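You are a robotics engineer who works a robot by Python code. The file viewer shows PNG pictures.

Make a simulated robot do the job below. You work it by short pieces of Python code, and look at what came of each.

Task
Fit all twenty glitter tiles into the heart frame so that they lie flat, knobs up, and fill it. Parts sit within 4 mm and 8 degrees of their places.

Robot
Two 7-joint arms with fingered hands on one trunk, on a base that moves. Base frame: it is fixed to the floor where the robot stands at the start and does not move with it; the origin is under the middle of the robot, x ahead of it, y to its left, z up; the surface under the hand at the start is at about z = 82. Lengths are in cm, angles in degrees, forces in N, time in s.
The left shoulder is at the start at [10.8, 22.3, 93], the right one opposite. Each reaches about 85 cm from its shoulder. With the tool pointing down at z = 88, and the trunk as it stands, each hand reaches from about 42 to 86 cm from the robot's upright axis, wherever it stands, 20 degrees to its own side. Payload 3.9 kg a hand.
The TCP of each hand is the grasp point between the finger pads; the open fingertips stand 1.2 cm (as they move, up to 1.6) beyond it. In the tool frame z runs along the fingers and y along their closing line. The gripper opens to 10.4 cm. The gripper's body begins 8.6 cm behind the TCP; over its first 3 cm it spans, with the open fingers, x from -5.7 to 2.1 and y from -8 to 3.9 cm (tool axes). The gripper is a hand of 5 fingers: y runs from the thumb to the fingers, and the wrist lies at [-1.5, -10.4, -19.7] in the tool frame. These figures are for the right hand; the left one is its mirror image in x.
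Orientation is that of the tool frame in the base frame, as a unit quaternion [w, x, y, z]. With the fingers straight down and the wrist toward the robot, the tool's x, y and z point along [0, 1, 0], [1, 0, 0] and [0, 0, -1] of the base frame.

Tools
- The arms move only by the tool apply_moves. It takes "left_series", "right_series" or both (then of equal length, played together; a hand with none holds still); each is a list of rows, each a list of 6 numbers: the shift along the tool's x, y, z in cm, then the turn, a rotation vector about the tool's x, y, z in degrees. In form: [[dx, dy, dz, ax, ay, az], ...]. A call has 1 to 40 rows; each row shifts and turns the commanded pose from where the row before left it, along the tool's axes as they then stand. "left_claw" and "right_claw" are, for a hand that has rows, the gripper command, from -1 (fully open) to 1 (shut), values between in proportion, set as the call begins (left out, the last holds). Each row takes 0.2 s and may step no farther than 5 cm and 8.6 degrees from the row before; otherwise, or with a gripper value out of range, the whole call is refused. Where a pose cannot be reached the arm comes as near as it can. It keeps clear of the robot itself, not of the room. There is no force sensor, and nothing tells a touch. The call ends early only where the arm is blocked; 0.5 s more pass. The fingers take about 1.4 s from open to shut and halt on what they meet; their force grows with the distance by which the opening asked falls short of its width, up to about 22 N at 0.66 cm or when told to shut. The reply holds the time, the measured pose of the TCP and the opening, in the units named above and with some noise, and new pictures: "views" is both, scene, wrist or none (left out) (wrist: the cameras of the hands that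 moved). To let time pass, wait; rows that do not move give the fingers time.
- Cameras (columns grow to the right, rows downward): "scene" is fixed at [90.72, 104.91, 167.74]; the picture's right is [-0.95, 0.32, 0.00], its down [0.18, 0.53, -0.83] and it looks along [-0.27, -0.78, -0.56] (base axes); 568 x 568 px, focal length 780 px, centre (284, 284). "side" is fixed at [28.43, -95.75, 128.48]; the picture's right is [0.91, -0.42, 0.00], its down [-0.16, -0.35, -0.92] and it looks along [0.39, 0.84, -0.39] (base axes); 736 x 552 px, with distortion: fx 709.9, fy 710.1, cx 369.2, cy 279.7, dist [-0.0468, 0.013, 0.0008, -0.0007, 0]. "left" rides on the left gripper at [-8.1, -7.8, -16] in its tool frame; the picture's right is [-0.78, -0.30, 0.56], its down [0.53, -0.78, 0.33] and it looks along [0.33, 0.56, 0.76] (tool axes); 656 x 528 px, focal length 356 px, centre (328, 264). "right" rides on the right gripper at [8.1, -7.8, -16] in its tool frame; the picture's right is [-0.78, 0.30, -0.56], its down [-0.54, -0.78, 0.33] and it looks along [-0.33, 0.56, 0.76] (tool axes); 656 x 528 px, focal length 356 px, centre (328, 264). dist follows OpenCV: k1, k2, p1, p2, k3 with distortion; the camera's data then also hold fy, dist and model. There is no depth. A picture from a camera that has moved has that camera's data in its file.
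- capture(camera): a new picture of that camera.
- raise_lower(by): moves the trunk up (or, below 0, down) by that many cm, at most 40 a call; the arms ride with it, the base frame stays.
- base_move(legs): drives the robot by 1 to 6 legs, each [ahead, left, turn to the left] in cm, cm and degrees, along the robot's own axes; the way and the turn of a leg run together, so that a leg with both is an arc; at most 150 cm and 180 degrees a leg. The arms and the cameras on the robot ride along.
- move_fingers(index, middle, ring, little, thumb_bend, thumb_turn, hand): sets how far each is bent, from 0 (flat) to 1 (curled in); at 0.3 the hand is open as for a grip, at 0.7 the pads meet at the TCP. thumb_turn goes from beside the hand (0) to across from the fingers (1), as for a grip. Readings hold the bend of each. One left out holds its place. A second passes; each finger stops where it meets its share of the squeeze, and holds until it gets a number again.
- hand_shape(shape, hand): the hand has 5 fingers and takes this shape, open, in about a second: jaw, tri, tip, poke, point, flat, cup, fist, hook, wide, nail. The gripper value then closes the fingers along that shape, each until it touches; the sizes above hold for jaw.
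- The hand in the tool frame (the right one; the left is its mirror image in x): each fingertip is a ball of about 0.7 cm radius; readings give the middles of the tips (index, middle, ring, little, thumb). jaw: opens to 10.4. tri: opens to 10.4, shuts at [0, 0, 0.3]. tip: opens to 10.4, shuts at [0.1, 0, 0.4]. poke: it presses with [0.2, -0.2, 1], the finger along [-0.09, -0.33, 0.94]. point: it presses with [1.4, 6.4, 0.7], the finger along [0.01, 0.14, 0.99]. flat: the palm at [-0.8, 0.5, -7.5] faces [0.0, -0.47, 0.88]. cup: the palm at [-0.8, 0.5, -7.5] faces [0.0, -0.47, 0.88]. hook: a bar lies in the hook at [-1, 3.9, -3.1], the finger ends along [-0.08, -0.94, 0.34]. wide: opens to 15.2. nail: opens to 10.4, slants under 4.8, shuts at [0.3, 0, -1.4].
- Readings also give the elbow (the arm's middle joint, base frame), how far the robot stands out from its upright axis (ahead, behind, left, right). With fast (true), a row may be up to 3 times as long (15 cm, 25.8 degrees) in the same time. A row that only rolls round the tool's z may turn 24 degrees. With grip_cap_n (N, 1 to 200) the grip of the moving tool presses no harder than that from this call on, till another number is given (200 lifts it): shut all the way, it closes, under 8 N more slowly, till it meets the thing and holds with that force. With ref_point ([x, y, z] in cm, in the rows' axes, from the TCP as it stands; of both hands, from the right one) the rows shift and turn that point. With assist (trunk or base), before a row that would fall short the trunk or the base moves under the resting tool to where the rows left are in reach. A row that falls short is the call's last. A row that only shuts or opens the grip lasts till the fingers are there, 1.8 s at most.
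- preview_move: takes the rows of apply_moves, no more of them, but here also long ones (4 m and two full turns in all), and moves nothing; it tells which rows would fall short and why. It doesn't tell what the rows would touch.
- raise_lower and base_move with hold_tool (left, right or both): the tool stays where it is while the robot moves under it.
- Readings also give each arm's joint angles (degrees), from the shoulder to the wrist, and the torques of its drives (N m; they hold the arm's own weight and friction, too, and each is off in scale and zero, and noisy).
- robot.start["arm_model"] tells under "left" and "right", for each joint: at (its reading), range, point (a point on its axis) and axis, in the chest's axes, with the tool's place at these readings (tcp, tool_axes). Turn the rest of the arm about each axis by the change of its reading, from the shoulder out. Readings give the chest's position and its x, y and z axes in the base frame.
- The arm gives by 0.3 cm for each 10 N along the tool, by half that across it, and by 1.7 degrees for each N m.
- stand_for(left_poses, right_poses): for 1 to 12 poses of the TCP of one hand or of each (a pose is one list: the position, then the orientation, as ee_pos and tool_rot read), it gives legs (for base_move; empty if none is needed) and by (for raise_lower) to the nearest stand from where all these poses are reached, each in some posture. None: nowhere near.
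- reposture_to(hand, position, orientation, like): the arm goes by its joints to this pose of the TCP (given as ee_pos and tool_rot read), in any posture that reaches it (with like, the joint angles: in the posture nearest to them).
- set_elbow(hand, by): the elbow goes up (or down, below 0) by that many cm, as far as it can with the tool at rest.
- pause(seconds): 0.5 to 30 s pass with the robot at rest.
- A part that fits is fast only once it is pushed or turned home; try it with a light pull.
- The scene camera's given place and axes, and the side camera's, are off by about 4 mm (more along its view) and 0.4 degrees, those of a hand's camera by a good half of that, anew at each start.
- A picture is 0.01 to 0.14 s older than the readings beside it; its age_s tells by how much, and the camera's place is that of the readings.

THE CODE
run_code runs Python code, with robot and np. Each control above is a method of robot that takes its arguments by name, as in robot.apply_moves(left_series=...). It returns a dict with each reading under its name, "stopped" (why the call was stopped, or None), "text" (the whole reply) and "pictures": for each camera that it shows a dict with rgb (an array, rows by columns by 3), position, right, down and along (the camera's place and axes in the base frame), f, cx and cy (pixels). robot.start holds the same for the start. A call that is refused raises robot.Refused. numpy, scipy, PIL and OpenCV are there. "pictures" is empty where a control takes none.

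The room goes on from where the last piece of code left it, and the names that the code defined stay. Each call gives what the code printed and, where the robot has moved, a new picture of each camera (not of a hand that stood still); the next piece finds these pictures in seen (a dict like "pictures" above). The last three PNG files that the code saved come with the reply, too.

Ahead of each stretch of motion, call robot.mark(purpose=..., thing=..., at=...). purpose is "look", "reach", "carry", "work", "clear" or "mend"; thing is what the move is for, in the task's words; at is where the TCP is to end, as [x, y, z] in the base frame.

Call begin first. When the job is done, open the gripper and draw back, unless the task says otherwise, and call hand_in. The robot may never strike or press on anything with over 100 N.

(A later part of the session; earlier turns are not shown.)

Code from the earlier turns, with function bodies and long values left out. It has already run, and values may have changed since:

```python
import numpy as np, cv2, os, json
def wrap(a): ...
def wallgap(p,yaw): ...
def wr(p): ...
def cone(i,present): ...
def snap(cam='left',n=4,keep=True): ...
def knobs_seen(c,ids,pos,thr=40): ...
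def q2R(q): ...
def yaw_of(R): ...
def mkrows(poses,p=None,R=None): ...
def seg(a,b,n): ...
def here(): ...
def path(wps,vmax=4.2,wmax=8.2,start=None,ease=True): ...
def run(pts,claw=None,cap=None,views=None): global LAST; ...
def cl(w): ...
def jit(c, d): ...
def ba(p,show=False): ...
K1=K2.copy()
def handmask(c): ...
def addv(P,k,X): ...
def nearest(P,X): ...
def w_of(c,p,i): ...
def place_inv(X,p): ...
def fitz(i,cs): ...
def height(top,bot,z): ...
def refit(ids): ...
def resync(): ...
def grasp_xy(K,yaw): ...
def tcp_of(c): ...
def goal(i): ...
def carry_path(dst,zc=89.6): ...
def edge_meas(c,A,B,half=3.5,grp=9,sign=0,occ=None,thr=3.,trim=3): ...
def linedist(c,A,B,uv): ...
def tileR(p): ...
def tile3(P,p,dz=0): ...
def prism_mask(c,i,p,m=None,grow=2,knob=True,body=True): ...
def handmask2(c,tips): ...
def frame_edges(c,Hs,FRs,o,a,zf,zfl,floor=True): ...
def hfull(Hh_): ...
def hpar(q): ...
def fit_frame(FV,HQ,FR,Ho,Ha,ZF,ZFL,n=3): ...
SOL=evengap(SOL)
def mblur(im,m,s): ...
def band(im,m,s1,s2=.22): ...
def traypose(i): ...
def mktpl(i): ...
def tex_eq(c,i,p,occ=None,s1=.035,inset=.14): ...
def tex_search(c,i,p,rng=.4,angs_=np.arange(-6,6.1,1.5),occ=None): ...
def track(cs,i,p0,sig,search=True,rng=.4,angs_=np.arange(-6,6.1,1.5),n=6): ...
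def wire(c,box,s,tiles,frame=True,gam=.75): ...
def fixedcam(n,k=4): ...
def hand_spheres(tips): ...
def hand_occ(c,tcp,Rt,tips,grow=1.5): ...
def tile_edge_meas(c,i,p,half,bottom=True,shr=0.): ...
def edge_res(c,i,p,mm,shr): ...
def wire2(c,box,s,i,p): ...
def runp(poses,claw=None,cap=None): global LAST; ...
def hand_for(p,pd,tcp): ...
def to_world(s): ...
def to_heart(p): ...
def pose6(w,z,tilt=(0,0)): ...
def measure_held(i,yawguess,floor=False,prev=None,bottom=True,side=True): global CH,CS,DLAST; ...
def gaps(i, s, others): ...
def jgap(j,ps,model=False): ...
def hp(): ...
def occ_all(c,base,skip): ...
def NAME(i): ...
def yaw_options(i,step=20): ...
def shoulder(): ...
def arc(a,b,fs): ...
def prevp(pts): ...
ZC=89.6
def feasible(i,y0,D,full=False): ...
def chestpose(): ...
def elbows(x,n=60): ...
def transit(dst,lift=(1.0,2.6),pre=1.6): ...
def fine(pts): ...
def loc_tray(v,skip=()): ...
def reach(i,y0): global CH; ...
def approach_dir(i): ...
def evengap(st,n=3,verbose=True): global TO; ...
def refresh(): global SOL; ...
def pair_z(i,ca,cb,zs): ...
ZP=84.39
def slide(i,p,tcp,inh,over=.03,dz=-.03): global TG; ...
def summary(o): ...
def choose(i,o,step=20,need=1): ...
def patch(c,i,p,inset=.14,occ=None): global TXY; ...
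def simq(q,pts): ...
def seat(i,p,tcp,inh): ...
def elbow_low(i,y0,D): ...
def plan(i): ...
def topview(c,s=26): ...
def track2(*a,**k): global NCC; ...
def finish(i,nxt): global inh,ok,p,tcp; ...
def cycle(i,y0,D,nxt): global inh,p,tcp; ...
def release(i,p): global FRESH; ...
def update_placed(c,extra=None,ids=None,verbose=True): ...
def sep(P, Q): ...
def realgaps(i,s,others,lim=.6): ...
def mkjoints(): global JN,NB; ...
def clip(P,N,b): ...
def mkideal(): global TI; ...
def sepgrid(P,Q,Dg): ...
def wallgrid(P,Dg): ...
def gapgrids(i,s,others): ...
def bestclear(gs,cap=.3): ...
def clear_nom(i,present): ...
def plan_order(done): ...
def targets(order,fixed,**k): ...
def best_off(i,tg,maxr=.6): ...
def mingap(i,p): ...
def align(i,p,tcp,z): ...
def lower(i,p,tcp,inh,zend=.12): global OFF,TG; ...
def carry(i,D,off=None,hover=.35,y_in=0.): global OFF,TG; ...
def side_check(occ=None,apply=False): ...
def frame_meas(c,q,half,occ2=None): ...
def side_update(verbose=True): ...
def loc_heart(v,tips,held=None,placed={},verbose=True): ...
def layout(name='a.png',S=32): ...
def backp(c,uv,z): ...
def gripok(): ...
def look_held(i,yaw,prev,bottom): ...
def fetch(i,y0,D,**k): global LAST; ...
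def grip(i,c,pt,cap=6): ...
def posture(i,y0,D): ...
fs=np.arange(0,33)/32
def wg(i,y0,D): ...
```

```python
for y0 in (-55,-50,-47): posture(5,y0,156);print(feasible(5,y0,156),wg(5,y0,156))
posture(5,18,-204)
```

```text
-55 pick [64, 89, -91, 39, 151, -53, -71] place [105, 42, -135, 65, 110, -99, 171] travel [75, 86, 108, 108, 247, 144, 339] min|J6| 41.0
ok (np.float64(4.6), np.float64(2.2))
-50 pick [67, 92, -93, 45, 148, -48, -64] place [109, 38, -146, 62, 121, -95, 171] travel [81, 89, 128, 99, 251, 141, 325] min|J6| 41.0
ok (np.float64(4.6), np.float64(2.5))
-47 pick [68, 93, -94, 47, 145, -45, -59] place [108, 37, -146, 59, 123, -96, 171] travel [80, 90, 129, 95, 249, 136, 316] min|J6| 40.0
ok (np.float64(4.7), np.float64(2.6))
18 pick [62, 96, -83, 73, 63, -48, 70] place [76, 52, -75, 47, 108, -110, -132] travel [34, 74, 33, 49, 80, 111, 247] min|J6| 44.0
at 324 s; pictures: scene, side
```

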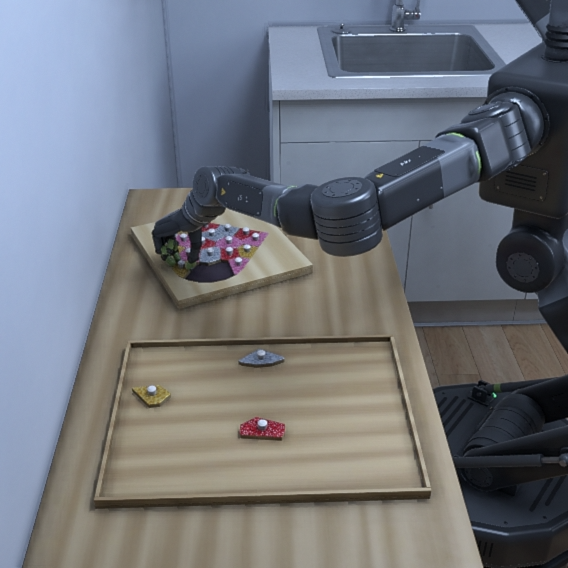

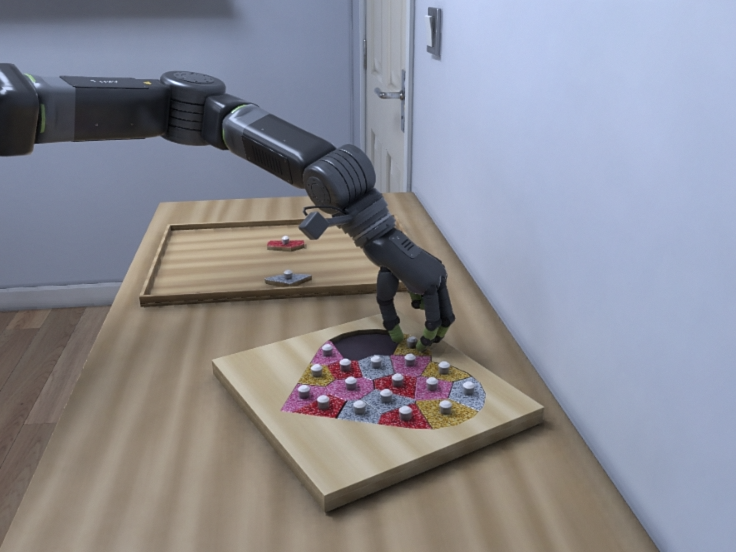

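```python
cycle(5,15,-204,2)
```

```text
t 327.6 pos [79.71, 9.44, 87.02] err [-0.13  0.3   0.12] [-0.3  0.1  0.3] w 2.21 elb [43.6, 21.61, 115.96] q [66, 99, -82, 76, 64, -50, 65] 
tray (array([-0.05,  0.06,  0.01,  0.  ,  0.  ,  0.  ]), 1, np.float64(0.01)) tcp [79.71  9.32 86.89] cmd [79.84  9.14 86.9 ]
tile in tray off [-0.01 -0.    0.    0.01 -0.01 -0.03] [(0.97, 8.2)]
oversize 0.02 rms 0.019 worst [(17, 18, 0.08), (17, 18, -0.07), (-1, 0, 0.07), (0, 7, 0.05), (-1, 17, 0.04), (-1, 3, -0.04)]
side update {7: [0.02, -0.06, -0.03], 0: [0.0, -0.05, -0.27]}
t 328.5 pos [79.87, 9.32, 84.55] err [-0.07  0.3  -0.02] [-0.3  0.1  0.3] w 2.21 elb [44.05, 20.82, 115.58] q [64, 98, -85, 75, 64, -46, 67] 
knob in tool [-0.11  0.27  1.13] [0.01 0.02 0.03] [(0.91, 6.6)]
t 329.7 pos [79.68, 9.22, 84.64] err [-0.26  0.2   0.07] [-0.3  0.1  0.3] w 0.81 elb [43.99, 20.83, 115.4] q [64, 97, -85, 74, 64, -46, 67] 
[[-0.92, 0.99, 0.42], [0.91, 0.99, 0.44], [2.43, -0.64, -5.82], [3.61, -0.85, -6.36], [0.02, -1.11, 0.33]]
t 336.9 pos [60.46, -21.83, 86.91] err [-0.18  0.09  0.22] [0.1 0.1 0.5] w 0.59 elb [50.24, -2.43, 109.39] q [78, 53, -76, 49, 108, -112, -133] 
[[-0.89, 0.88, 0.42], [0.9, 0.91, 0.39]] goal shift [-0.18 -0.12  0.18] off [0.29 0.24] 0.27
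cam [-0.18 -0.11  0.06 -0.11 -0.05 -0.04] sd [0.006 0.006 0.017] 91 8
tile 5 [ 60.35 -21.78  85.6    0.51  -0.34 153.81   0.02] sd [0.02 0.01 0.03 0.6  0.59 0.31] search 0.77 [(0.88, 3.7), (27, 0.33), (3, 0.37)]
in hand [-0.07  0.11  1.15] tcp [ 60.45 -21.86  86.74] cmd [ 60.64 -21.92  86.69]
seen [3, 11, 14, 4, 1, 10, 19, 6] moved {10: ([0.03, 0.05, 0.09], (0.97, 6.7)), 19: ([0.03, 0.06, 0.06], (0.97, 13.8)), 6: ([0.04, 0.07, -0.12], (0.95, 12.5))}
vs target [ 0.26  0.37 -2.36] z 1.21 tilt [ 0.5 -0.3] {16: [0.54, 0.51], 10: [0.41, 0.36], 15: [0.39, 0.15]}
off [0.3 0.3] clear 0.27
t 338.1 pos [60.45, -21.81, 85.68] err [-0.24  0.14  0.07] [-0.2  0.1  0.2] w 0.59 
cam [-0.12 -0.14  0.01 -0.14 -0.03  0.05] sd [0.005 0.005 0.015] 93 7
tile 5 [ 60.33 -21.87  84.5   -0.42   0.27 156.12   0.02] sd [0.02 0.01 0.03 0.65 0.69 0.34] search 0.78 [(0.89, 3.6), (13, 0.37), (1, 0.02)]
in hand [-0.07  0.11  1.13] tcp [ 60.44 -21.94  85.63] cmd [ 60.69 -21.95  85.61]
seen [3, 11, 14, 4, 1, 15, 10, 19, 6] moved {15: ([0.05, 0.06, 0.15], (0.99, 2.4))}
vs target [ 0.23  0.27 -0.38] z 0.11 tilt [-0.4  0.3] {16: [0.42, 0.46], 10: [0.27, 0.33], 15: [0.21, 0.16]}
t 339.1 pos [60.37, -22.14, 85.46] err [-0.14  0.11 -0.01] [-0.1  0.2  0.1] w 0.59 
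cam [-0.22 -0.07  0.13 -0.14 -0.03  0.03] sd [0.005 0.005 0.014] 90 7
tile 5 [ 60.2  -22.22  84.35   0.05   0.26 156.49   0.02] sd [0.02 0.01 0.04 0.66 0.69 0.34] search 0.79 [(0.89, 3.7), (13, 0.36), (1, 0.31)]
in hand [-0.07  0.12  1.14] tcp [ 60.32 -22.3   85.49] cmd [ 60.51 -22.25  85.47]
seen [3, 11, 14, 4, 1, 15, 10, 19, 6] moved {10: ([0.02, -0.06, 0.54], (0.99, 4.9))}
vs target [ 0.02 -0.09 -0.09] z -0.04 tilt [0.1 0.3] {16: [0.05, 0.1], 10: [0.02, 0.07], 15: [0.07, 0.05]}
seated True
t 340.9 pos [60.36, -22.12, 85.49] err [-0.15  0.13  0.02] [0.  0.4 0.2] w 2.19 
cam [-0.21 -0.08  0.12 -0.09 -0.02  0.03] sd [0.006 0.005 0.014] 90 6
free fit [ 60.27 -22.18  84.4   -0.16  -0.1  157.08] [0.02 0.01 0.04 0.29 0.38 0.15] [(0.9, 7.1)]
seen [3, 11, 14, 4, 1, 15, 19, 6, 5] moved {5: ([0.07, 0.03, 0.53], (0.9, 7.1))}
vs goal [-0.06 -0.15  1.02] {16: [0.12, 0.18], 10: [0.03, 0.11], 15: [0.1, 0.13]}
D 12.8 ok at [-140, -120, -100, -80, -60, -40, -20, 0, 20, 40, 60, 80] wall []
elbow {(12, -140): 110, (12, -120): 110, (12, -100): 110, (12, -80): 110, (12, -60): 110, (12, -40): 110, (12, -20): 110, (12, 0): 110, (12, 20): 109, (12, 40): 109, (12, 60): 110, (12, 80): 110} yaw now -186
at 341 s; pictures: scene, left, side, a.png
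```

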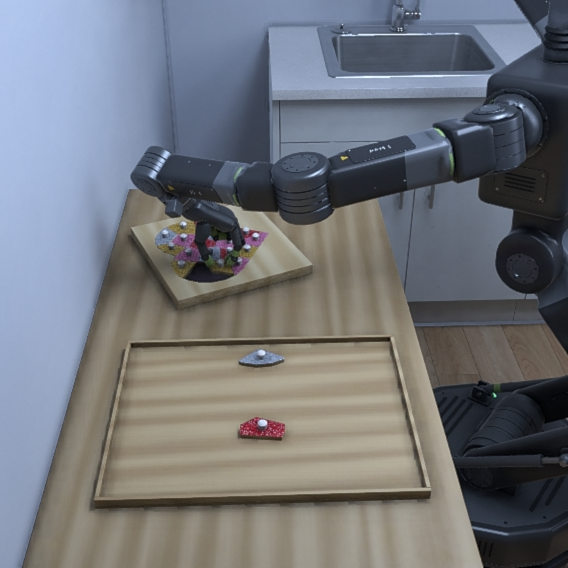

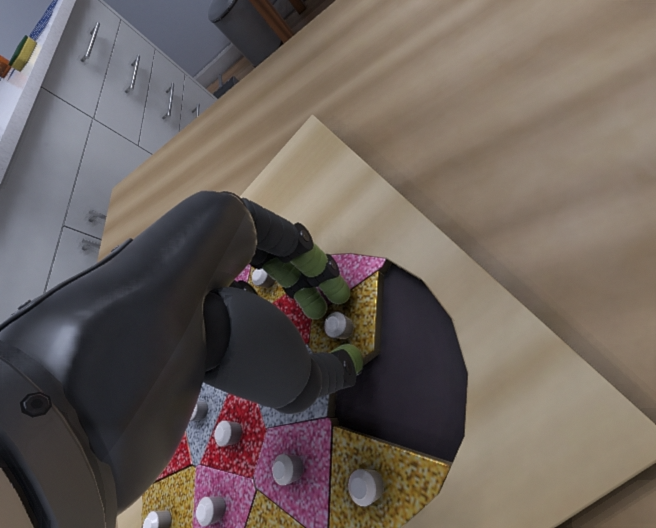

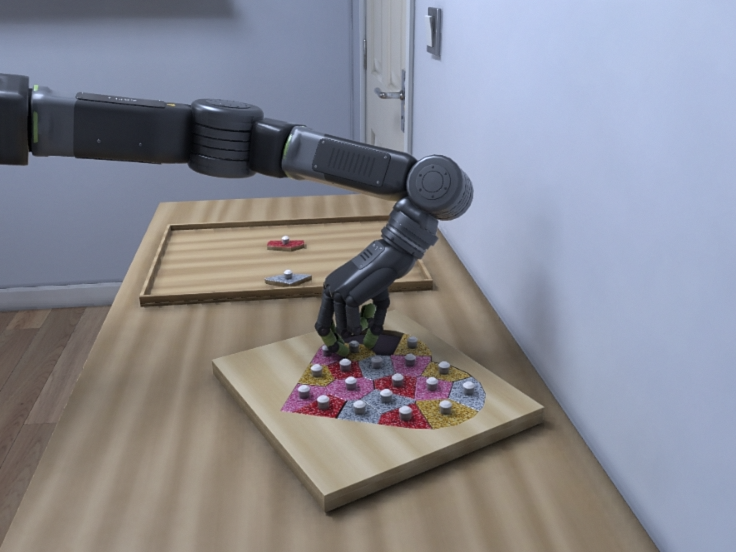

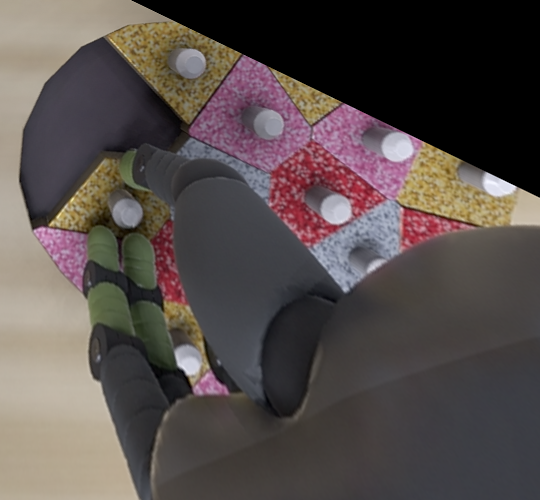

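```python
tg=targets([2,12],hp(),verbose=False);print({j:wrap(q-SOL[j]).round(2).tolist() for j,q in tg.items()},best_off(2,tg[2]))
for j in (2,12): print(j,gaps(j,tg[j],{**hp(),**tg}))
posture(2,-95,12.8);print(feasible(2,-95,12.8),wg(2,-95,12.8))
p,tcp,inh=fetch(2,-95,12.8)
tg=targets([2,12],hp(),verbose=False)
for j in (2,12): print(j,wrap(tg[j]-SOL[j]).round(2),gaps(j,tg[j],{**hp(),**tg}))
```

```text
{2: [-0.15, 0.03, -0.01], 12: [-0.0, -0.0, -0.9]} (array([ 0.21066222, -0.17676659]), 0.16)
2 {-1: [0.18, 0.18, 0.13, 0.13, 0.08, 0.08, 0.03, 0.03], 15: [0.04, 0.03], 5: [0.24, 0.16], 12: [0.17, 0.25]}
12 {-1: [0.09, 0.11, 0.08, 0.11], 6: [0.24, 0.2], 2: [0.17, 0.25], 5: [0.08, 0.17], 10: [0.33, 0.34], 19: [0.07, 0.07]}
-95 pick [71, 112, -98, 86, 145, -56, -92] place [58, 87, -69, 93, 106, -42, -30] travel [32, 98, 61, 59, 74, 83, 119] min|J6| 42.0
ok (np.float64(5.6), np.float64(14.1))
t 345.3 pos [60.75, 6.9, 87.02] err [-0.24  0.28  0.12] [0.1 0.3 0.1] w 2.18 elb [37.46, 27.13, 119.11] q [71, 114, -95, 87, 143, -58, -90] 
tray (array([-0.03, -0.21,  0.02, -0.  ,  0.  , -0.  ]), 1, np.float64(0.01)) tcp [60.82  6.72 86.84] cmd [60.99  6.62 86.9 ]
tile in tray off [ 0.01 -0.01 -0.    0.03  0.03  0.02] [(0.98, 8.4)]
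oversize 0.02 rms 0.019 worst [(17, 18, 0.08), (17, 18, -0.07), (-1, 0, 0.07), (0, 7, 0.05), (-1, 17, 0.04), (-1, 3, -0.04)]
side update {11: [-0.04, -0.05, 0.14], 4: [-0.02, -0.05, -0.08], 1: [-0.04, -0.06, 0.12], 15: [-0.05, -0.06, -0.09], 10: [-0.05, -0.07, -0.01], 19: [-0.04, -0.08, -0.07], 6: [-0.04, -0.09, 0.12], 5: [-0.06, -0.08, -0.03]}
t 346.4 pos [60.98, 6.68, 84.73] err [-0.27  0.17  0.12] [0.1 0.3 0.1] w 2.18 elb [38.4, 26.76, 118.41] q [72, 112, -99, 85, 144, -56, -92] 
knob in tool [-0.05  0.15  1.21] [0.01 0.01 0.02] [(0.96, 7.8)]
t 347.8 pos [60.99, 6.67, 84.71] err [-0.26  0.16  0.1 ] [0.1 0.3 0.1] w 0.98 elb [38.4, 26.76, 118.41] q [72, 112, -99, 85, 144, -56, -92] 
[[-0.8, 1.11, 0.27], [0.86, 1.05, 0.39], [2.54, -0.75, -5.98], [3.61, -0.75, -6.57], [-0.13, -1.1, 0.21]]
t 351.2 pos [62.4, -18.56, 86.84] err [-0.11  0.23  0.15] [-0.1  0.1  0.2] w 0.97 elb [46.62, 17.1, 113.58] q [59, 88, -70, 94, 106, -42, -30] 
[[-0.79, 0.99, 0.36], [0.86, 1.05, 0.39]] goal shift [-0.21  0.02 -0.  ] off [ 0.29 -0.24] 0.21
cam [-0.03 -0.28  0.05  0.02  0.01  0.11] sd [0.015 0.014 0.019] 48 14
tile 2 [ 62.31 -18.79  85.65   1.32  -0.46  21.42   0.01] sd [0.01 0.01 0.02 0.42 0.24 0.14] search 0.86 [(0.97, 4.4), (18, 0.28), (3, 0.21)]
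in hand [-0.05  0.07  1.08] tcp [ 62.36 -18.72  86.73] cmd [ 62.51 -18.79  86.69]
seen [18, 9, 8, 3, 11, 14, 13, 7, 4, 0, 1, 17, 15, 16, 10, 19, 5] moved {14: ([-0.02, 0.04, -0.0], (0.89, 17.8))}
vs target [ 0.23 -0.14  8.62] z 1.26 tilt [ 1.3 -0.5] {-1: [-0.1, -0.22, 0.17, -0.21, 0.48, 0.09, 0.75, 0.39], 15: [-0.1, -0.02], 5: [-0.11, 0.49]}
2 [-0.22  0.01  0.  ] {-1: [0.25, 0.25, 0.18, 0.18, 0.11, 0.11, 0.03, 0.03], 15: [0.05, 0.05], 5: [0.28, 0.2], 12: [0.19, 0.27]}
12 [-0.   -0.   -0.96] {-1: [0.09, 0.11, 0.08, 0.11], 6: [0.27, 0.24], 2: [0.19, 0.27], 5: [0.12, 0.22], 10: [0.42, 0.43], 19: [0.09, 0.08]}
at 351 s; pictures: scene, left, side, a.png
```

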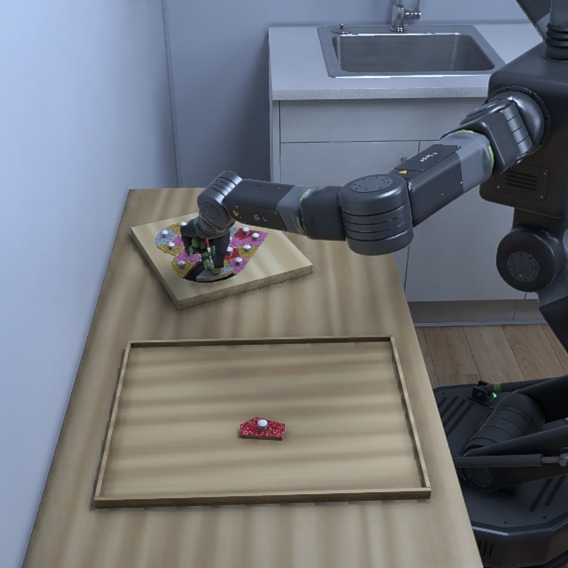

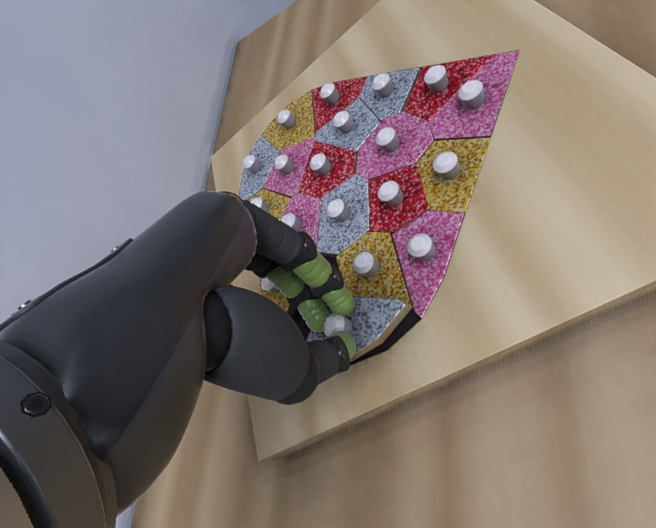

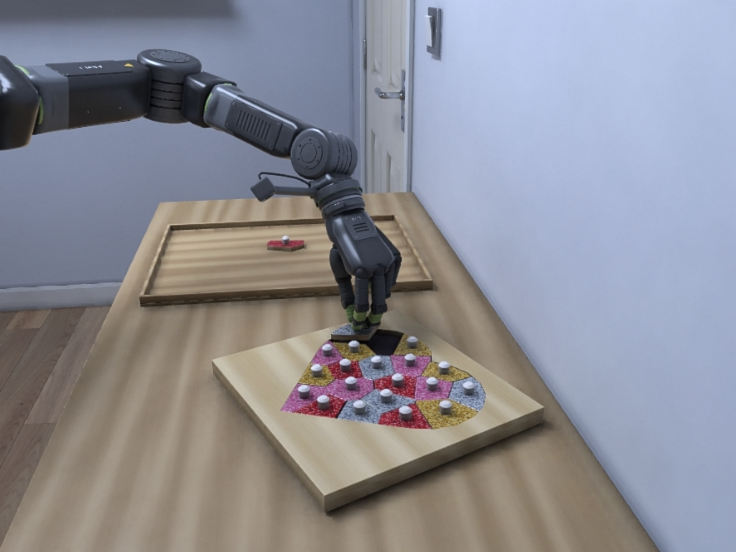

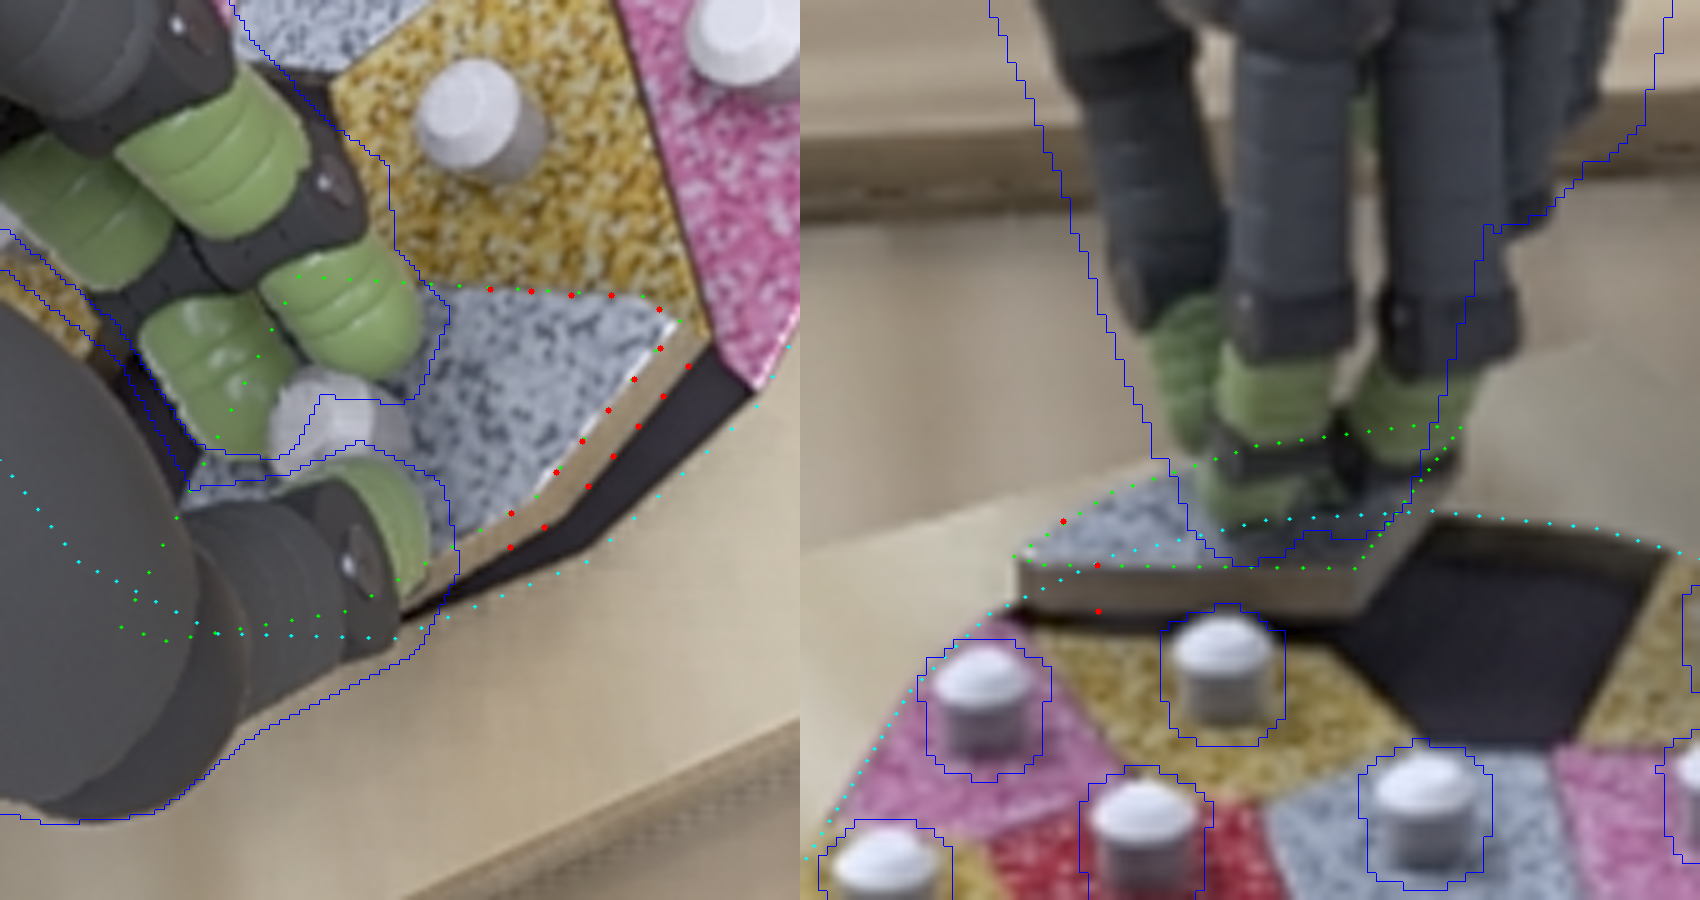

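```python
_tg0=targets;TGFIX={2:SOL[2]+[-.17,.02,-.2]}
def targets(order,fixed,**k):
    o=_tg0(order,fixed,**k);o.update({j:q for j,q in TGFIX.items() if j in o});return o
print(gaps(2,TGFIX[2],{**hp(),12:tg[12]}),best_off(2,TGFIX[2]))
finish(2,12)
```

```text
{-1: [0.21, 0.22, 0.16, 0.16, 0.09, 0.1, 0.03, 0.03], 15: [0.11, 0.1], 5: [0.33, 0.23], 12: [0.18, 0.24]} (array([ 0.19445436, -0.19445436]), 0.21)
off [ 0.19 -0.19] clear 0.21
t 352.2 pos [62.38, -18.57, 86.51] err [-0.17  0.25  0.11] [-0.3  0.2  0.2] w 0.97 
cam [-0.03 -0.31  0.06  0.04 -0.    0.06] sd [0.014 0.018 0.018] 58 11
tile 2 [ 62.37 -18.87  85.4    0.2    0.26  12.43   0.01] sd [0.01 0.01 0.02 0.39 0.25 0.14] search 0.93 [(0.96, 4.4), (18, 0.27), (4, 0.29)]
in hand [-0.07  0.05  1.04] tcp [ 62.46 -18.8   86.44] cmd [ 62.55 -18.82  86.4 ]
seen [18, 9, 8, 3, 11, 14, 13, 7, 4, 1, 17, 15, 16, 10, 5] moved {7: ([-0.03, 0.05, 0.11], (0.86, 6.0))}
vs target [ 0.23 -0.23 -0.18] z 1.01 tilt [0.2 0.3] {-1: [0.22, 0.22, 0.27, 0.28, 0.29, 0.31, 0.3, 0.31], 15: [0.25, 0.24], 5: [0.32, 0.21]}
t 353.3 pos [62.28, -18.62, 85.65] err [-0.25  0.18  0.15] [-0.1  0.4  0. ] w 0.97 
cam [ 0.08 -0.18  0.04  0.11 -0.02  0.  ] sd [0.013 0.017 0.017] 57 11
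tile 2 [ 62.25 -18.92  84.51   0.36   0.39  12.4    0.01] sd [0.01 0.01 0.02 0.4  0.26 0.14] search 0.93 [(0.96, 4.4), (11, 0.17), (2, 0.18)]
in hand [-0.08  0.04  1.02] tcp [ 62.34 -18.86  85.53] cmd [ 62.53 -18.8   85.5 ]
seen [18, 9, 8, 3, 11, 14, 13, 7, 4, 1, 17, 15, 16, 10, 5] moved {}
vs target [ 0.1  -0.26 -0.21] z 0.12 tilt [0.4 0.4] {-1: [0.33, 0.34, 0.35, 0.37, 0.33, 0.35, 0.29, 0.31], 15: [0.11, 0.1], 5: [0.22, 0.1]}
t 354.1 pos [62.21, -18.39, 85.55] err [-0.16  0.14  0.2 ] [0.2 0.3 0.4] w 0.97 
cam [ 0.04 -0.39  0.05  0.01  0.09  0.02] sd [0.014 0.017 0.017] 56 11
tile 2 [ 62.2  -18.69  84.4    0.41   0.01  13.02   0.02] sd [0.01 0.01 0.02 0.4  0.26 0.14] search 0.92 [(0.96, 4.4), (11, 0.55), (2, 0.17)]
in hand [-0.08  0.03  1.  ] tcp [ 62.29 -18.64  85.4 ] cmd [ 62.37 -18.53  85.35]
seen [18, 9, 8, 3, 11, 14, 13, 7, 4, 1, 17, 15, 16, 10, 5] moved {}
vs target [ 0.08 -0.03  0.42] z 0.01 tilt [0.4 0. ] {-1: [0.17, 0.16, 0.15, 0.14, 0.13, 0.12, 0.1, 0.09], 15: [0.15, 0.15], 5: [0.34, 0.28]}
seated True
t 355.7 pos [62.17, -18.32, 85.49] err [-0.2   0.21  0.14] [0.2 0.3 0.4] w 2.41 
cam [ 0.02 -0.28 -0.02  0.05  0.03  0.06] sd [0.014 0.018 0.017] 55 11
free fit [ 62.19 -18.71  84.39   0.09   0.08  12.9 ] [0.01 0.02 0.03 0.28 0.23 0.1 ] [(0.97, 6.8)]
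seen [18, 9, 8, 3, 11, 14, 13, 7, 4, 1, 17, 15, 16, 10, 6, 5, 2] moved {6: ([-0.05, 0.0, -0.13], (0.91, 2.3))}
vs goal [-0.1  -0.02  0.12] {-1: [0.19, 0.18, 0.17, 0.16, 0.14, 0.13, 0.1, 0.1], 15: [0.13, 0.13], 5: [0.33, 0.26]}
D -104.7 ok at [-40, -20, 0, 20, 40, 60, 80, 100, 120, 140, 160, 180] wall [-80, -60]
elbow {(-104, -40): 109, (-104, -20): 109, (-104, 0): 114, (-104, 20): 110, (-104, 40): 111, (-104, 60): 111, (-104, 80): 110, (-104, 100): 109, (-104, 120): 108, (-104, 140): 107, (-104, 160): 113, (-104, 180): 113} yaw now -91
at 356 s; pictures: scene, left, side, a.png
```

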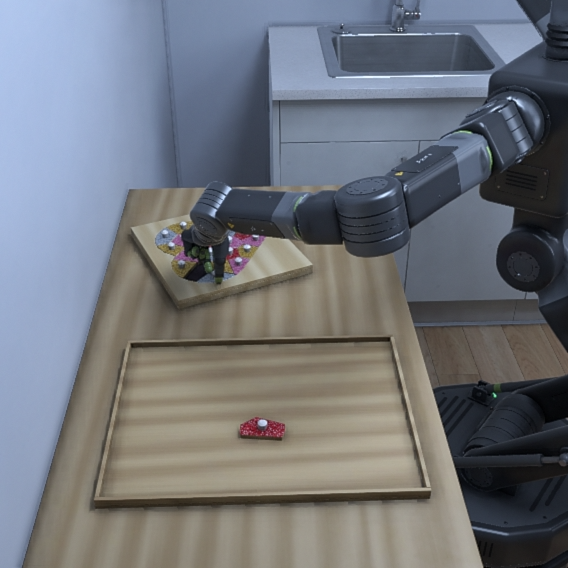

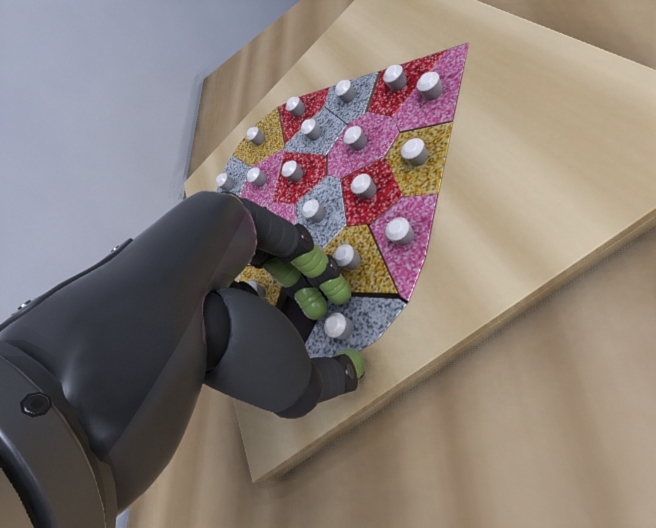

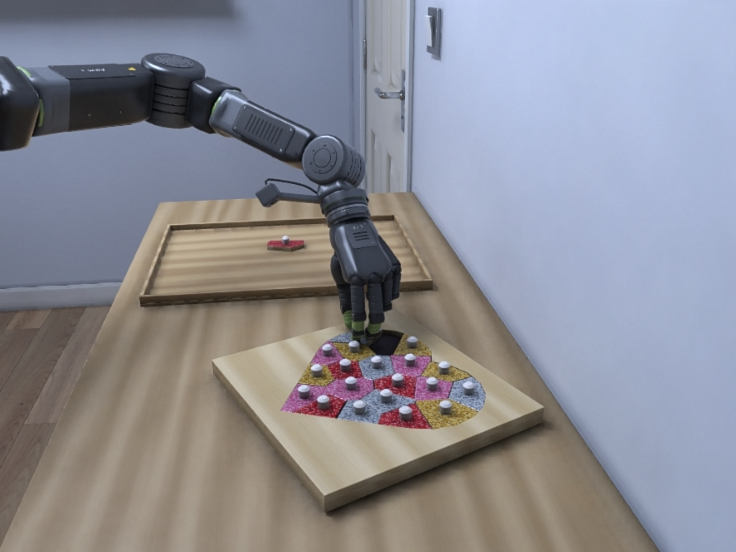

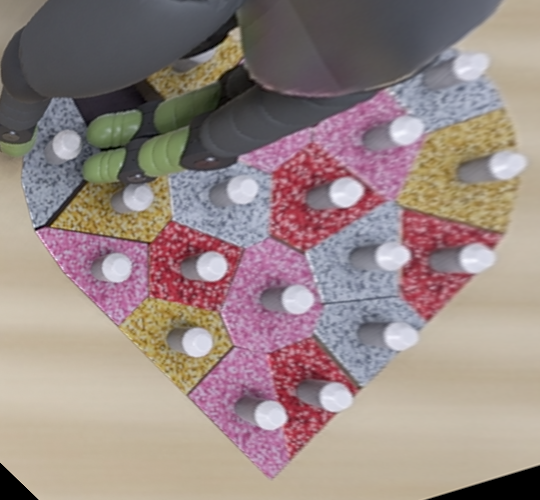

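```python
from scipy.optimize import minimize
def best12():
    o=hp();allg=lambda s:np.concatenate([jgap(j,{12:s,**o}) for j in JN if 12 in j[:2]])
    r=minimize(lambda x:-x[3],np.r_[0,0,0,0],constraints={'type':'ineq','fun':lambda x:allg(SOL[12]+x[:3]*[1,1,10])-x[3]},method='SLSQP')
    s=SOL[12]+r.x[:3]*[1,1,10];print('best',(s-SOL[12]).round(2),'clear',r.x[3].round(3),gaps(12,s,o),realgaps(12,s,o));return s
TGFIX[12]=best12()
posture(12,70,-104.7);print(feasible(12,70,-104.7))
c,pt=reach(12,70);assert np.abs(pt-traypose(12))[:2].max()<.25;refresh();mkideal();side_update()
TGFIX[12]=best12()
_=side_check()
```

```text
best [-0.01 -0.02 -1.33] clear 0.097 {-1: [0.11, 0.13, 0.1, 0.14], 6: [0.21, 0.22], 2: [0.1, 0.22], 5: [0.1, 0.21], 10: [0.39, 0.42], 19: [0.1, 0.1]} {10: 0.38, 19: 0.12, 6: 0.22, 5: 0.11, 2: 0.09, -1: 0.08}
70 pick [55, 112, -89, 94, 65, -71, 122] place [57, 80, -66, 100, 53, -54, 53] travel [21, 75, 52, 27, 92, 82, 245] min|J6| 40.0
ok
t 361.7 pos [65.46, 22.51, 87.06] err [-0.32  0.46  0.16] [-0.3  0.2  0.2] w 2.22 elb [37.65, 25.59, 122.49] q [53, 116, -84, 97, 67, -72, 120] 
tray (array([-0.18,  0.06,  0.03,  0.  ,  0.  ,  0.  ]), 1, np.float64(0.02)) tcp [65.34 22.47 86.91] cmd [65.78 22.05 86.9 ]
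tile in tray off [-0.03  0.01  0.    0.02  0.04  0.04] [(0.97, 11.9)]
oversize 0.02 rms 0.019 worst [(17, 18, 0.08), (17, 18, -0.07), (-1, 0, 0.07), (0, 7, 0.05), (-1, 17, 0.04), (-1, 3, -0.04)]
side update {3: [0.02, -0.07, 0.01], 14: [0.05, -0.09, -0.01], 7: [0.08, -0.1, -0.27], 4: [0.05, -0.05, -0.08]}
best [-0.01 -0.04 -1.41] clear 0.108 {-1: [0.11, 0.14, 0.11, 0.15], 6: [0.22, 0.24], 2: [0.11, 0.28], 5: [0.11, 0.23], 10: [0.37, 0.4], 19: [0.11, 0.11]} {10: 0.37, 19: 0.12, 6: 0.23, 5: 0.12, 2: 0.1, -1: 0.09}
frame shift [-0.007  0.01  -0.006] 85 0.1
18 stored [-0.14 -0.08  0.13] knob [-0.19 -0.06] texture ([-0.15, -0.13, 0.13], 0.68)
9 stored [-0.19  0.01 -0.01] knob [-0.24 -0.04] texture ([-0.2, -0.04, -0.02], 0.76)
8 stored [-0.08 -0.13 -0.62] knob [-0.11 -0.12] texture ([-0.09, -0.19, -0.62], 0.75)
3 stored [-0.12 -0.07 -0.28] knob [-0.16 -0.14] texture ([-0.12, -0.12, -0.29], 0.75)
11 stored [-0.1  -0.05 -0.61] knob [-0.08 -0.05] texture ([-0.1, -0.1, -0.61], 0.7)
14 stored [-0.04 -0.14  0.05] knob [-0.08 -0.19] texture ([-0.04, -0.19, 0.04], 0.74)
13 stored [-0.21 -0.11 -1.88] knob [-0.2  -0.11] texture ([-0.22, -0.16, -1.87], 0.7)
7 stored [-0.07 -0.22  0.15] knob [-0.13 -0.22] texture ([-0.08, -0.27, 0.14], 0.69)
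4 stored [-0.13 -0.17 -0.12] knob [-0.15 -0.17] texture ([-0.14, -0.22, -0.11], 0.66)
0 stored [-0.15 -0.1  -1.14] knob [-0.19 -0.11] texture ([-0.16, -0.16, -1.14], 0.6)
1 stored [-0.08 -0.17 -0.8 ] knob [-0.14 -0.25] texture ([-0.09, -0.23, -0.8], 0.65)
17 stored [-0.11  0.06 -1.3 ] knob [-0.15  0.02] texture ([-0.11, 0.01, -1.31], 0.63)
15 stored [-0.1  -0.03  0.49] knob [-0.17 -0.07] texture ([-0.11, -0.08, 0.48], 0.51)
16 stored [-0.21 -0.09 -1.08] knob [-0.22 -0.13] texture ([-0.21, -0.15, -1.08], 0.63)
10 stored [-0.26 -0.2  -0.6 ] knob [-0.31 -0.16] texture ([-0.27, -0.25, -0.6], 0.63)
19 stored [-0.21 -0.11 -0.66] knob [-0.21 -0.13] texture ([-0.22, -0.17, -0.67], 0.56)
6 stored [ 0.02 -0.18 -1.19] knob [-0.07 -0.19] texture ([0.01, -0.24, -1.18], 0.49)
5 stored [-0.13 -0.23  1.04] knob [-0.18 -0.24] texture ([-0.13, -0.28, 1.03], 0.57)
2 stored [-0.1  -0.01  0.72] knob [-0.15  0.03] texture ([-0.11, -0.07, 0.78], 0.49)
at 362 s; pictures: scene, left, side
```

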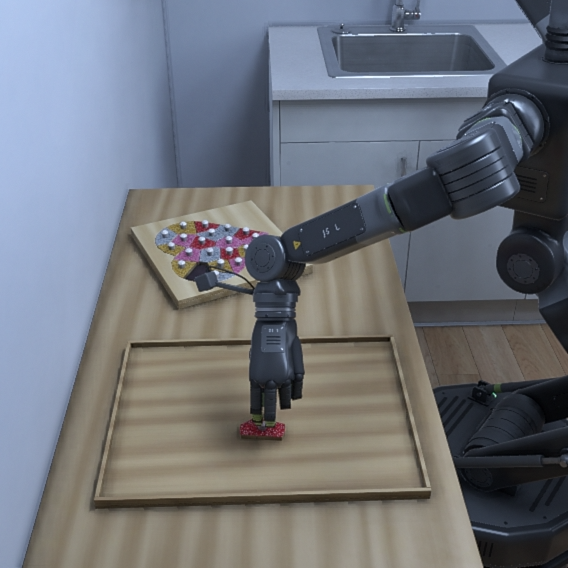

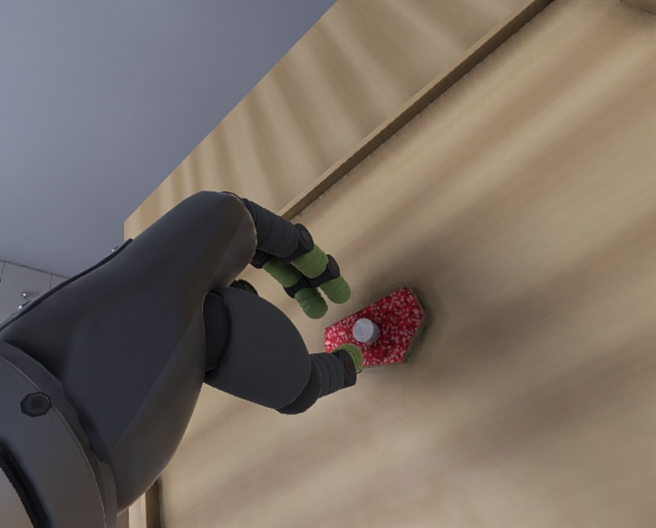

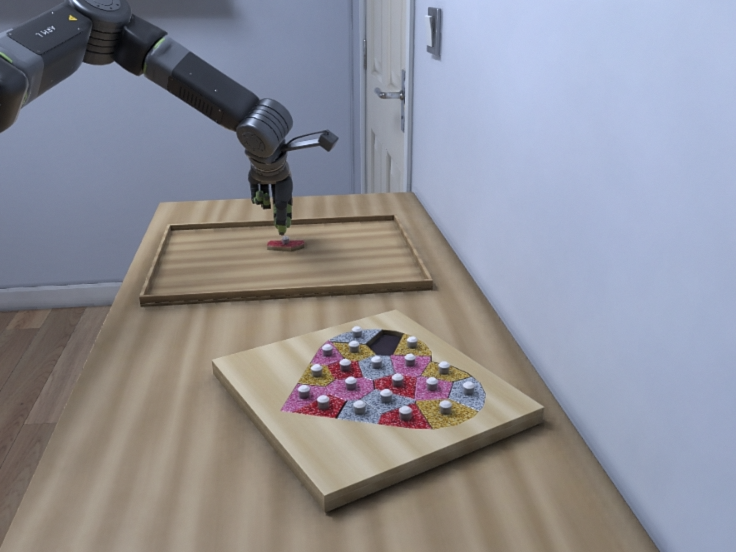

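```python
grip(12,c,pt)
if not gripok():
    LAST=robot.pause(seconds=.5);print('settled',LAST['left_grip_width'],LAST['left_fingertips'])
assert gripok()
p,tcp,inh=carry(12,-104.7)
best12()
```

```text
t 362.6 pos [65.86, 21.96, 84.52] err [-0.27  0.3  -0.02] [-0.3  0.1  0.2] w 2.22 elb [39.11, 25.16, 121.58] q [53, 113, -87, 95, 66, -70, 123] 
knob in tool [-0.03  0.39  1.11] [0.   0.01 0.02] [(0.96, 9.9)]
t 363.8 pos [65.84, 21.94, 84.47] err [-0.29  0.28 -0.07] [-0.5  0.1  0.1] w 0.87 elb [39.11, 25.16, 121.58] q [53, 113, -87, 95, 66, -70, 123] 
[[-0.77, 1.05, 0.42], [0.94, 1.02, 0.4], [2.49, -0.69, -5.71], [3.63, -0.76, -6.42], [-0.03, -1.18, 0.33]]
t 368.6 pos [65.03, -21.49, 86.79] err [0.01 0.11 0.1 ] [0.2 0.2 0.1] w 0.73 elb [47.71, 14.23, 111.08] q [54, 82, -60, 102, 56, -56, 50] 
[[-0.87, 0.89, 0.4], [0.94, 1.02, 0.4]] goal shift [-0.01 -0.04 -1.41] off [0. 0.] 0.11
cam [ 0.09 -0.03  0.11  0.15 -0.04  0.15] sd [0.011 0.009 0.016] 57 17
tile 12 [  65.12  -21.65   85.75    1.78   -0.32 -109.43    0.02] sd [0.01 0.   0.02 0.23 0.21 0.1 ] search 0.88 [(0.97, 6.5), (25, 0.67), (4, 0.53)]
in hand [-0.03  0.06  1.04] tcp [ 65.09 -21.59  86.78] cmd [ 65.02 -21.6   86.69]
seen [8, 3, 11, 14, 13, 7, 4, 0, 1, 17, 15, 16, 10, 19, 6, 5, 2] moved {8: ([-0.0, -0.01, 0.44], (0.96, 4.0)), 2: ([0.02, 0.05, -0.55], (0.96, 11.2))}
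vs target [ 0.16 -0.01 -3.37] z 1.36 tilt [ 1.8 -0.3] {-1: [-0.04, 0.05, -0.05, 0.1], 6: [-0.07, 0.3], 2: [0.15, 0.55], 5: [0.12, 0.42], 10: [0.4, 0.54], 19: [0.17, 0.15]}
best [-0.05  0.04  0.  ] clear 0.102 {-1: [0.12, 0.12, 0.1, 0.1], 6: [0.38, 0.24], 2: [0.11, 0.12], 5: [0.1, 0.16], 10: [0.43, 0.41], 19: [0.1, 0.1]} {10: 0.38, 19: 0.16, 6: 0.25, 5: 0.11, 2: 0.1, -1: 0.07}
at 369 s; pictures: scene, left, side, a.png
```

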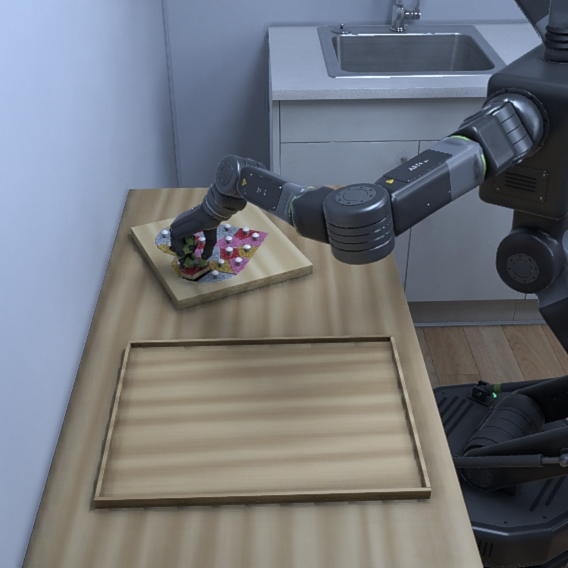

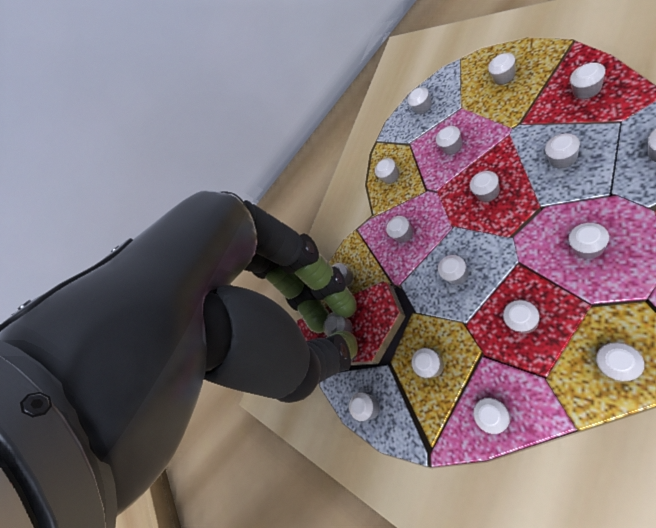

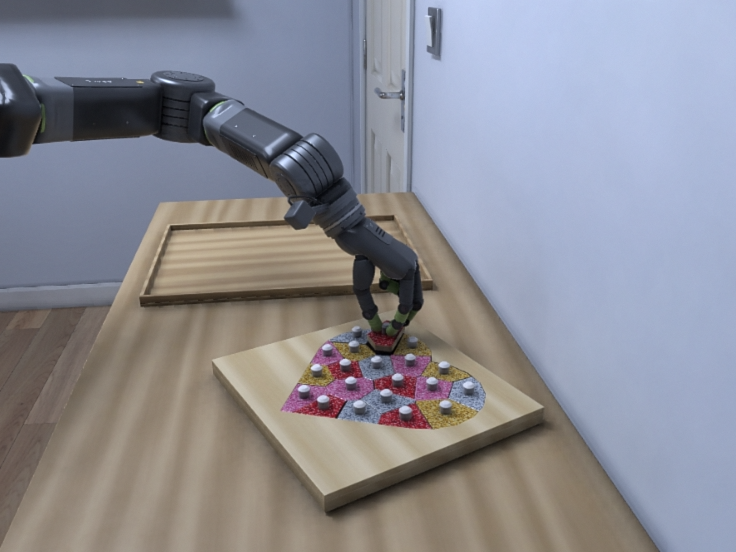

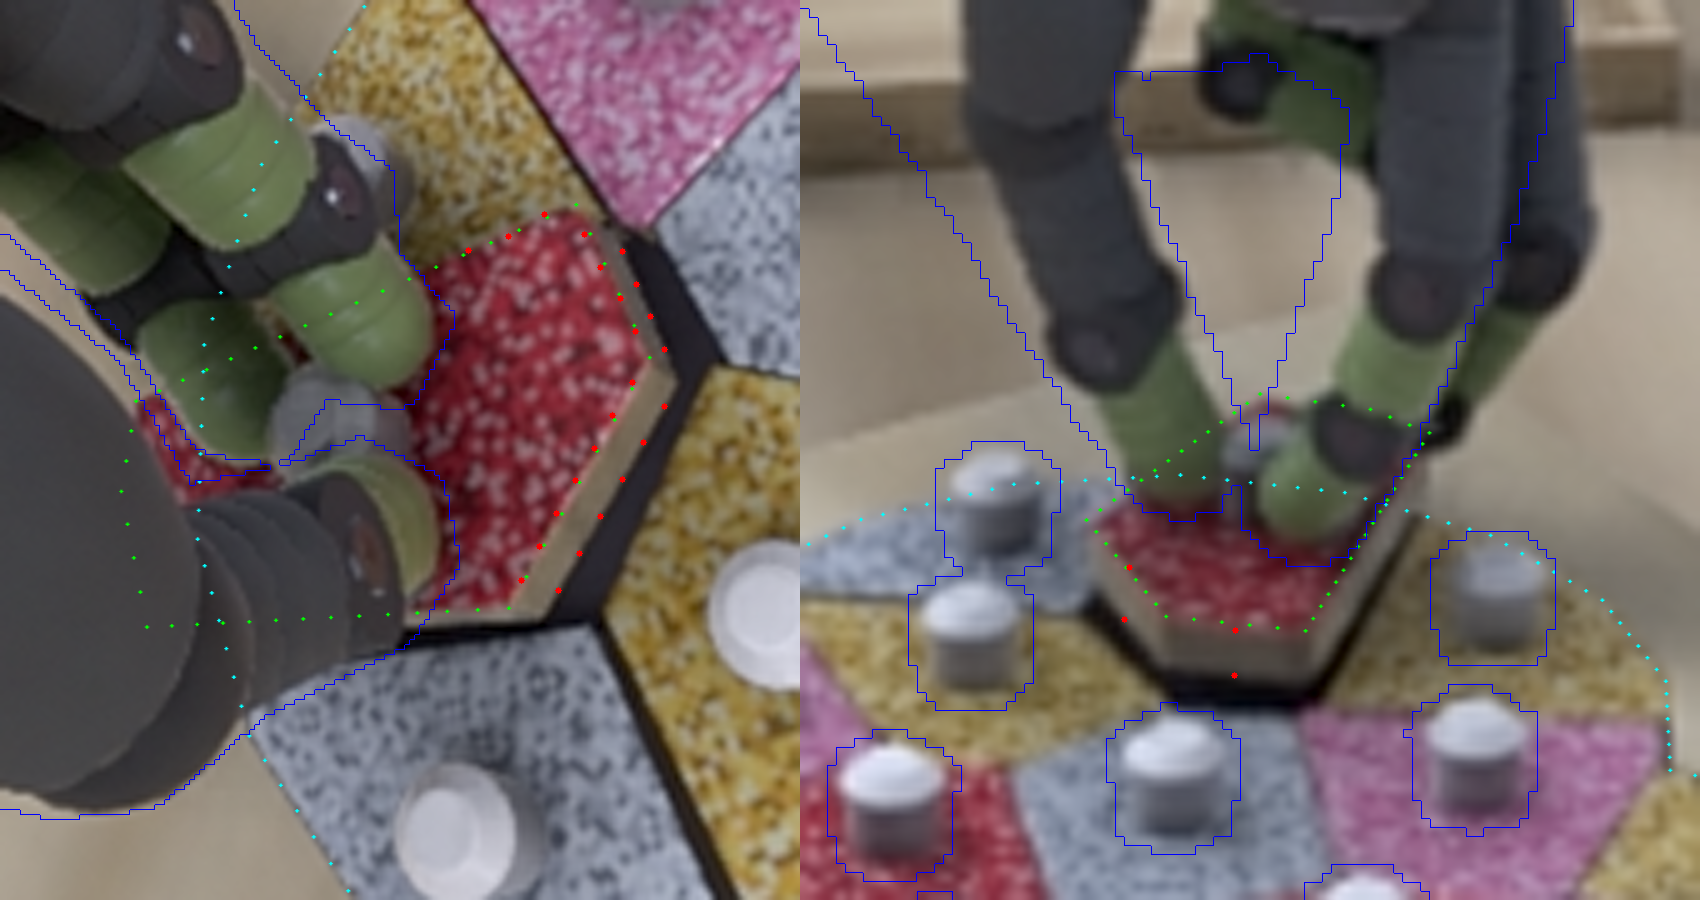

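```python
def best12():
    o=hp();allg=lambda s:np.concatenate([jgap(j,{12:s,**o}) for j in JN if 12 in j[:2]])
    r=minimize(lambda x:np.log(np.exp(-allg(SOL[12]+x*[1,1,10])/.03).sum())*.03,np.zeros(3),method='Nelder-Mead',options={'xatol':1e-3,'fatol':1e-5,'initial_simplex':np.r_[np.zeros((1,3)),np.eye(3)*.05]})
    s=SOL[12]+r.x*[1,1,10];print('best',(s-SOL[12]).round(2),gaps(12,s,o));return s
TG=TGFIX[12]=best12();OFF=np.zeros(2)
w=to_world(TG);tl=p[3:5]*.45
runp([hand_for(p,np.r_[p[:2]+(w[:2]-p[:2])*f,p[2]+(ZP+1.02-p[2])*f,p[3:5]+(tl-p[3:5])*f,p[5]+wrap(w[2]-p[5])*f],tcp) for f in (.6,1)])
p,tcp,inh=look_held(12,w[2],inh,True);best12()
```

```text
best [-0.04 -0.01 -0.82] {-1: [0.13, 0.15, 0.12, 0.14], 6: [0.29, 0.24], 2: [0.13, 0.21], 5: [0.08, 0.18], 10: [0.38, 0.39], 19: [0.11, 0.1]}
t 369.4 pos [64.8, -21.42, 86.41] err [-0.02  0.14  0.06] [-0.   0.2 -0. ] w 0.73 
cam [-0.03  0.02  0.07  0.18  0.04  0.13] sd [0.01  0.008 0.015] 59 16
tile 12 [  64.84  -21.56   85.47    0.73   -0.18 -105.32    0.01] sd [0.01 0.   0.02 0.22 0.21 0.09] search 0.95 [(0.97, 6.5), (25, 0.62), (3, 0.61)]
in hand [-0.04  0.05  1.  ] tcp [ 64.83 -21.48  86.47] cmd [ 64.82 -21.56  86.35]
seen [8, 3, 11, 14, 13, 7, 4, 0, 1, 17, 15, 16, 10, 19, 6, 5, 2] moved {}
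vs target [-0.07  0.08  0.15] z 1.08 tilt [ 0.7 -0.2] {-1: [0.16, 0.18, 0.12, 0.14], 6: [0.41, 0.34], 2: [0.03, 0.1], 5: [0.01, 0.1], 10: [0.4, 0.4], 19: [0.2, 0.2]}
best [-0.04 -0.01 -0.8 ] {-1: [0.13, 0.15, 0.12, 0.14], 6: [0.3, 0.24], 2: [0.13, 0.21], 5: [0.08, 0.17], 10: [0.38, 0.39], 19: [0.11, 0.1]}
at 369 s; pictures: scene, left, side, a.png
```

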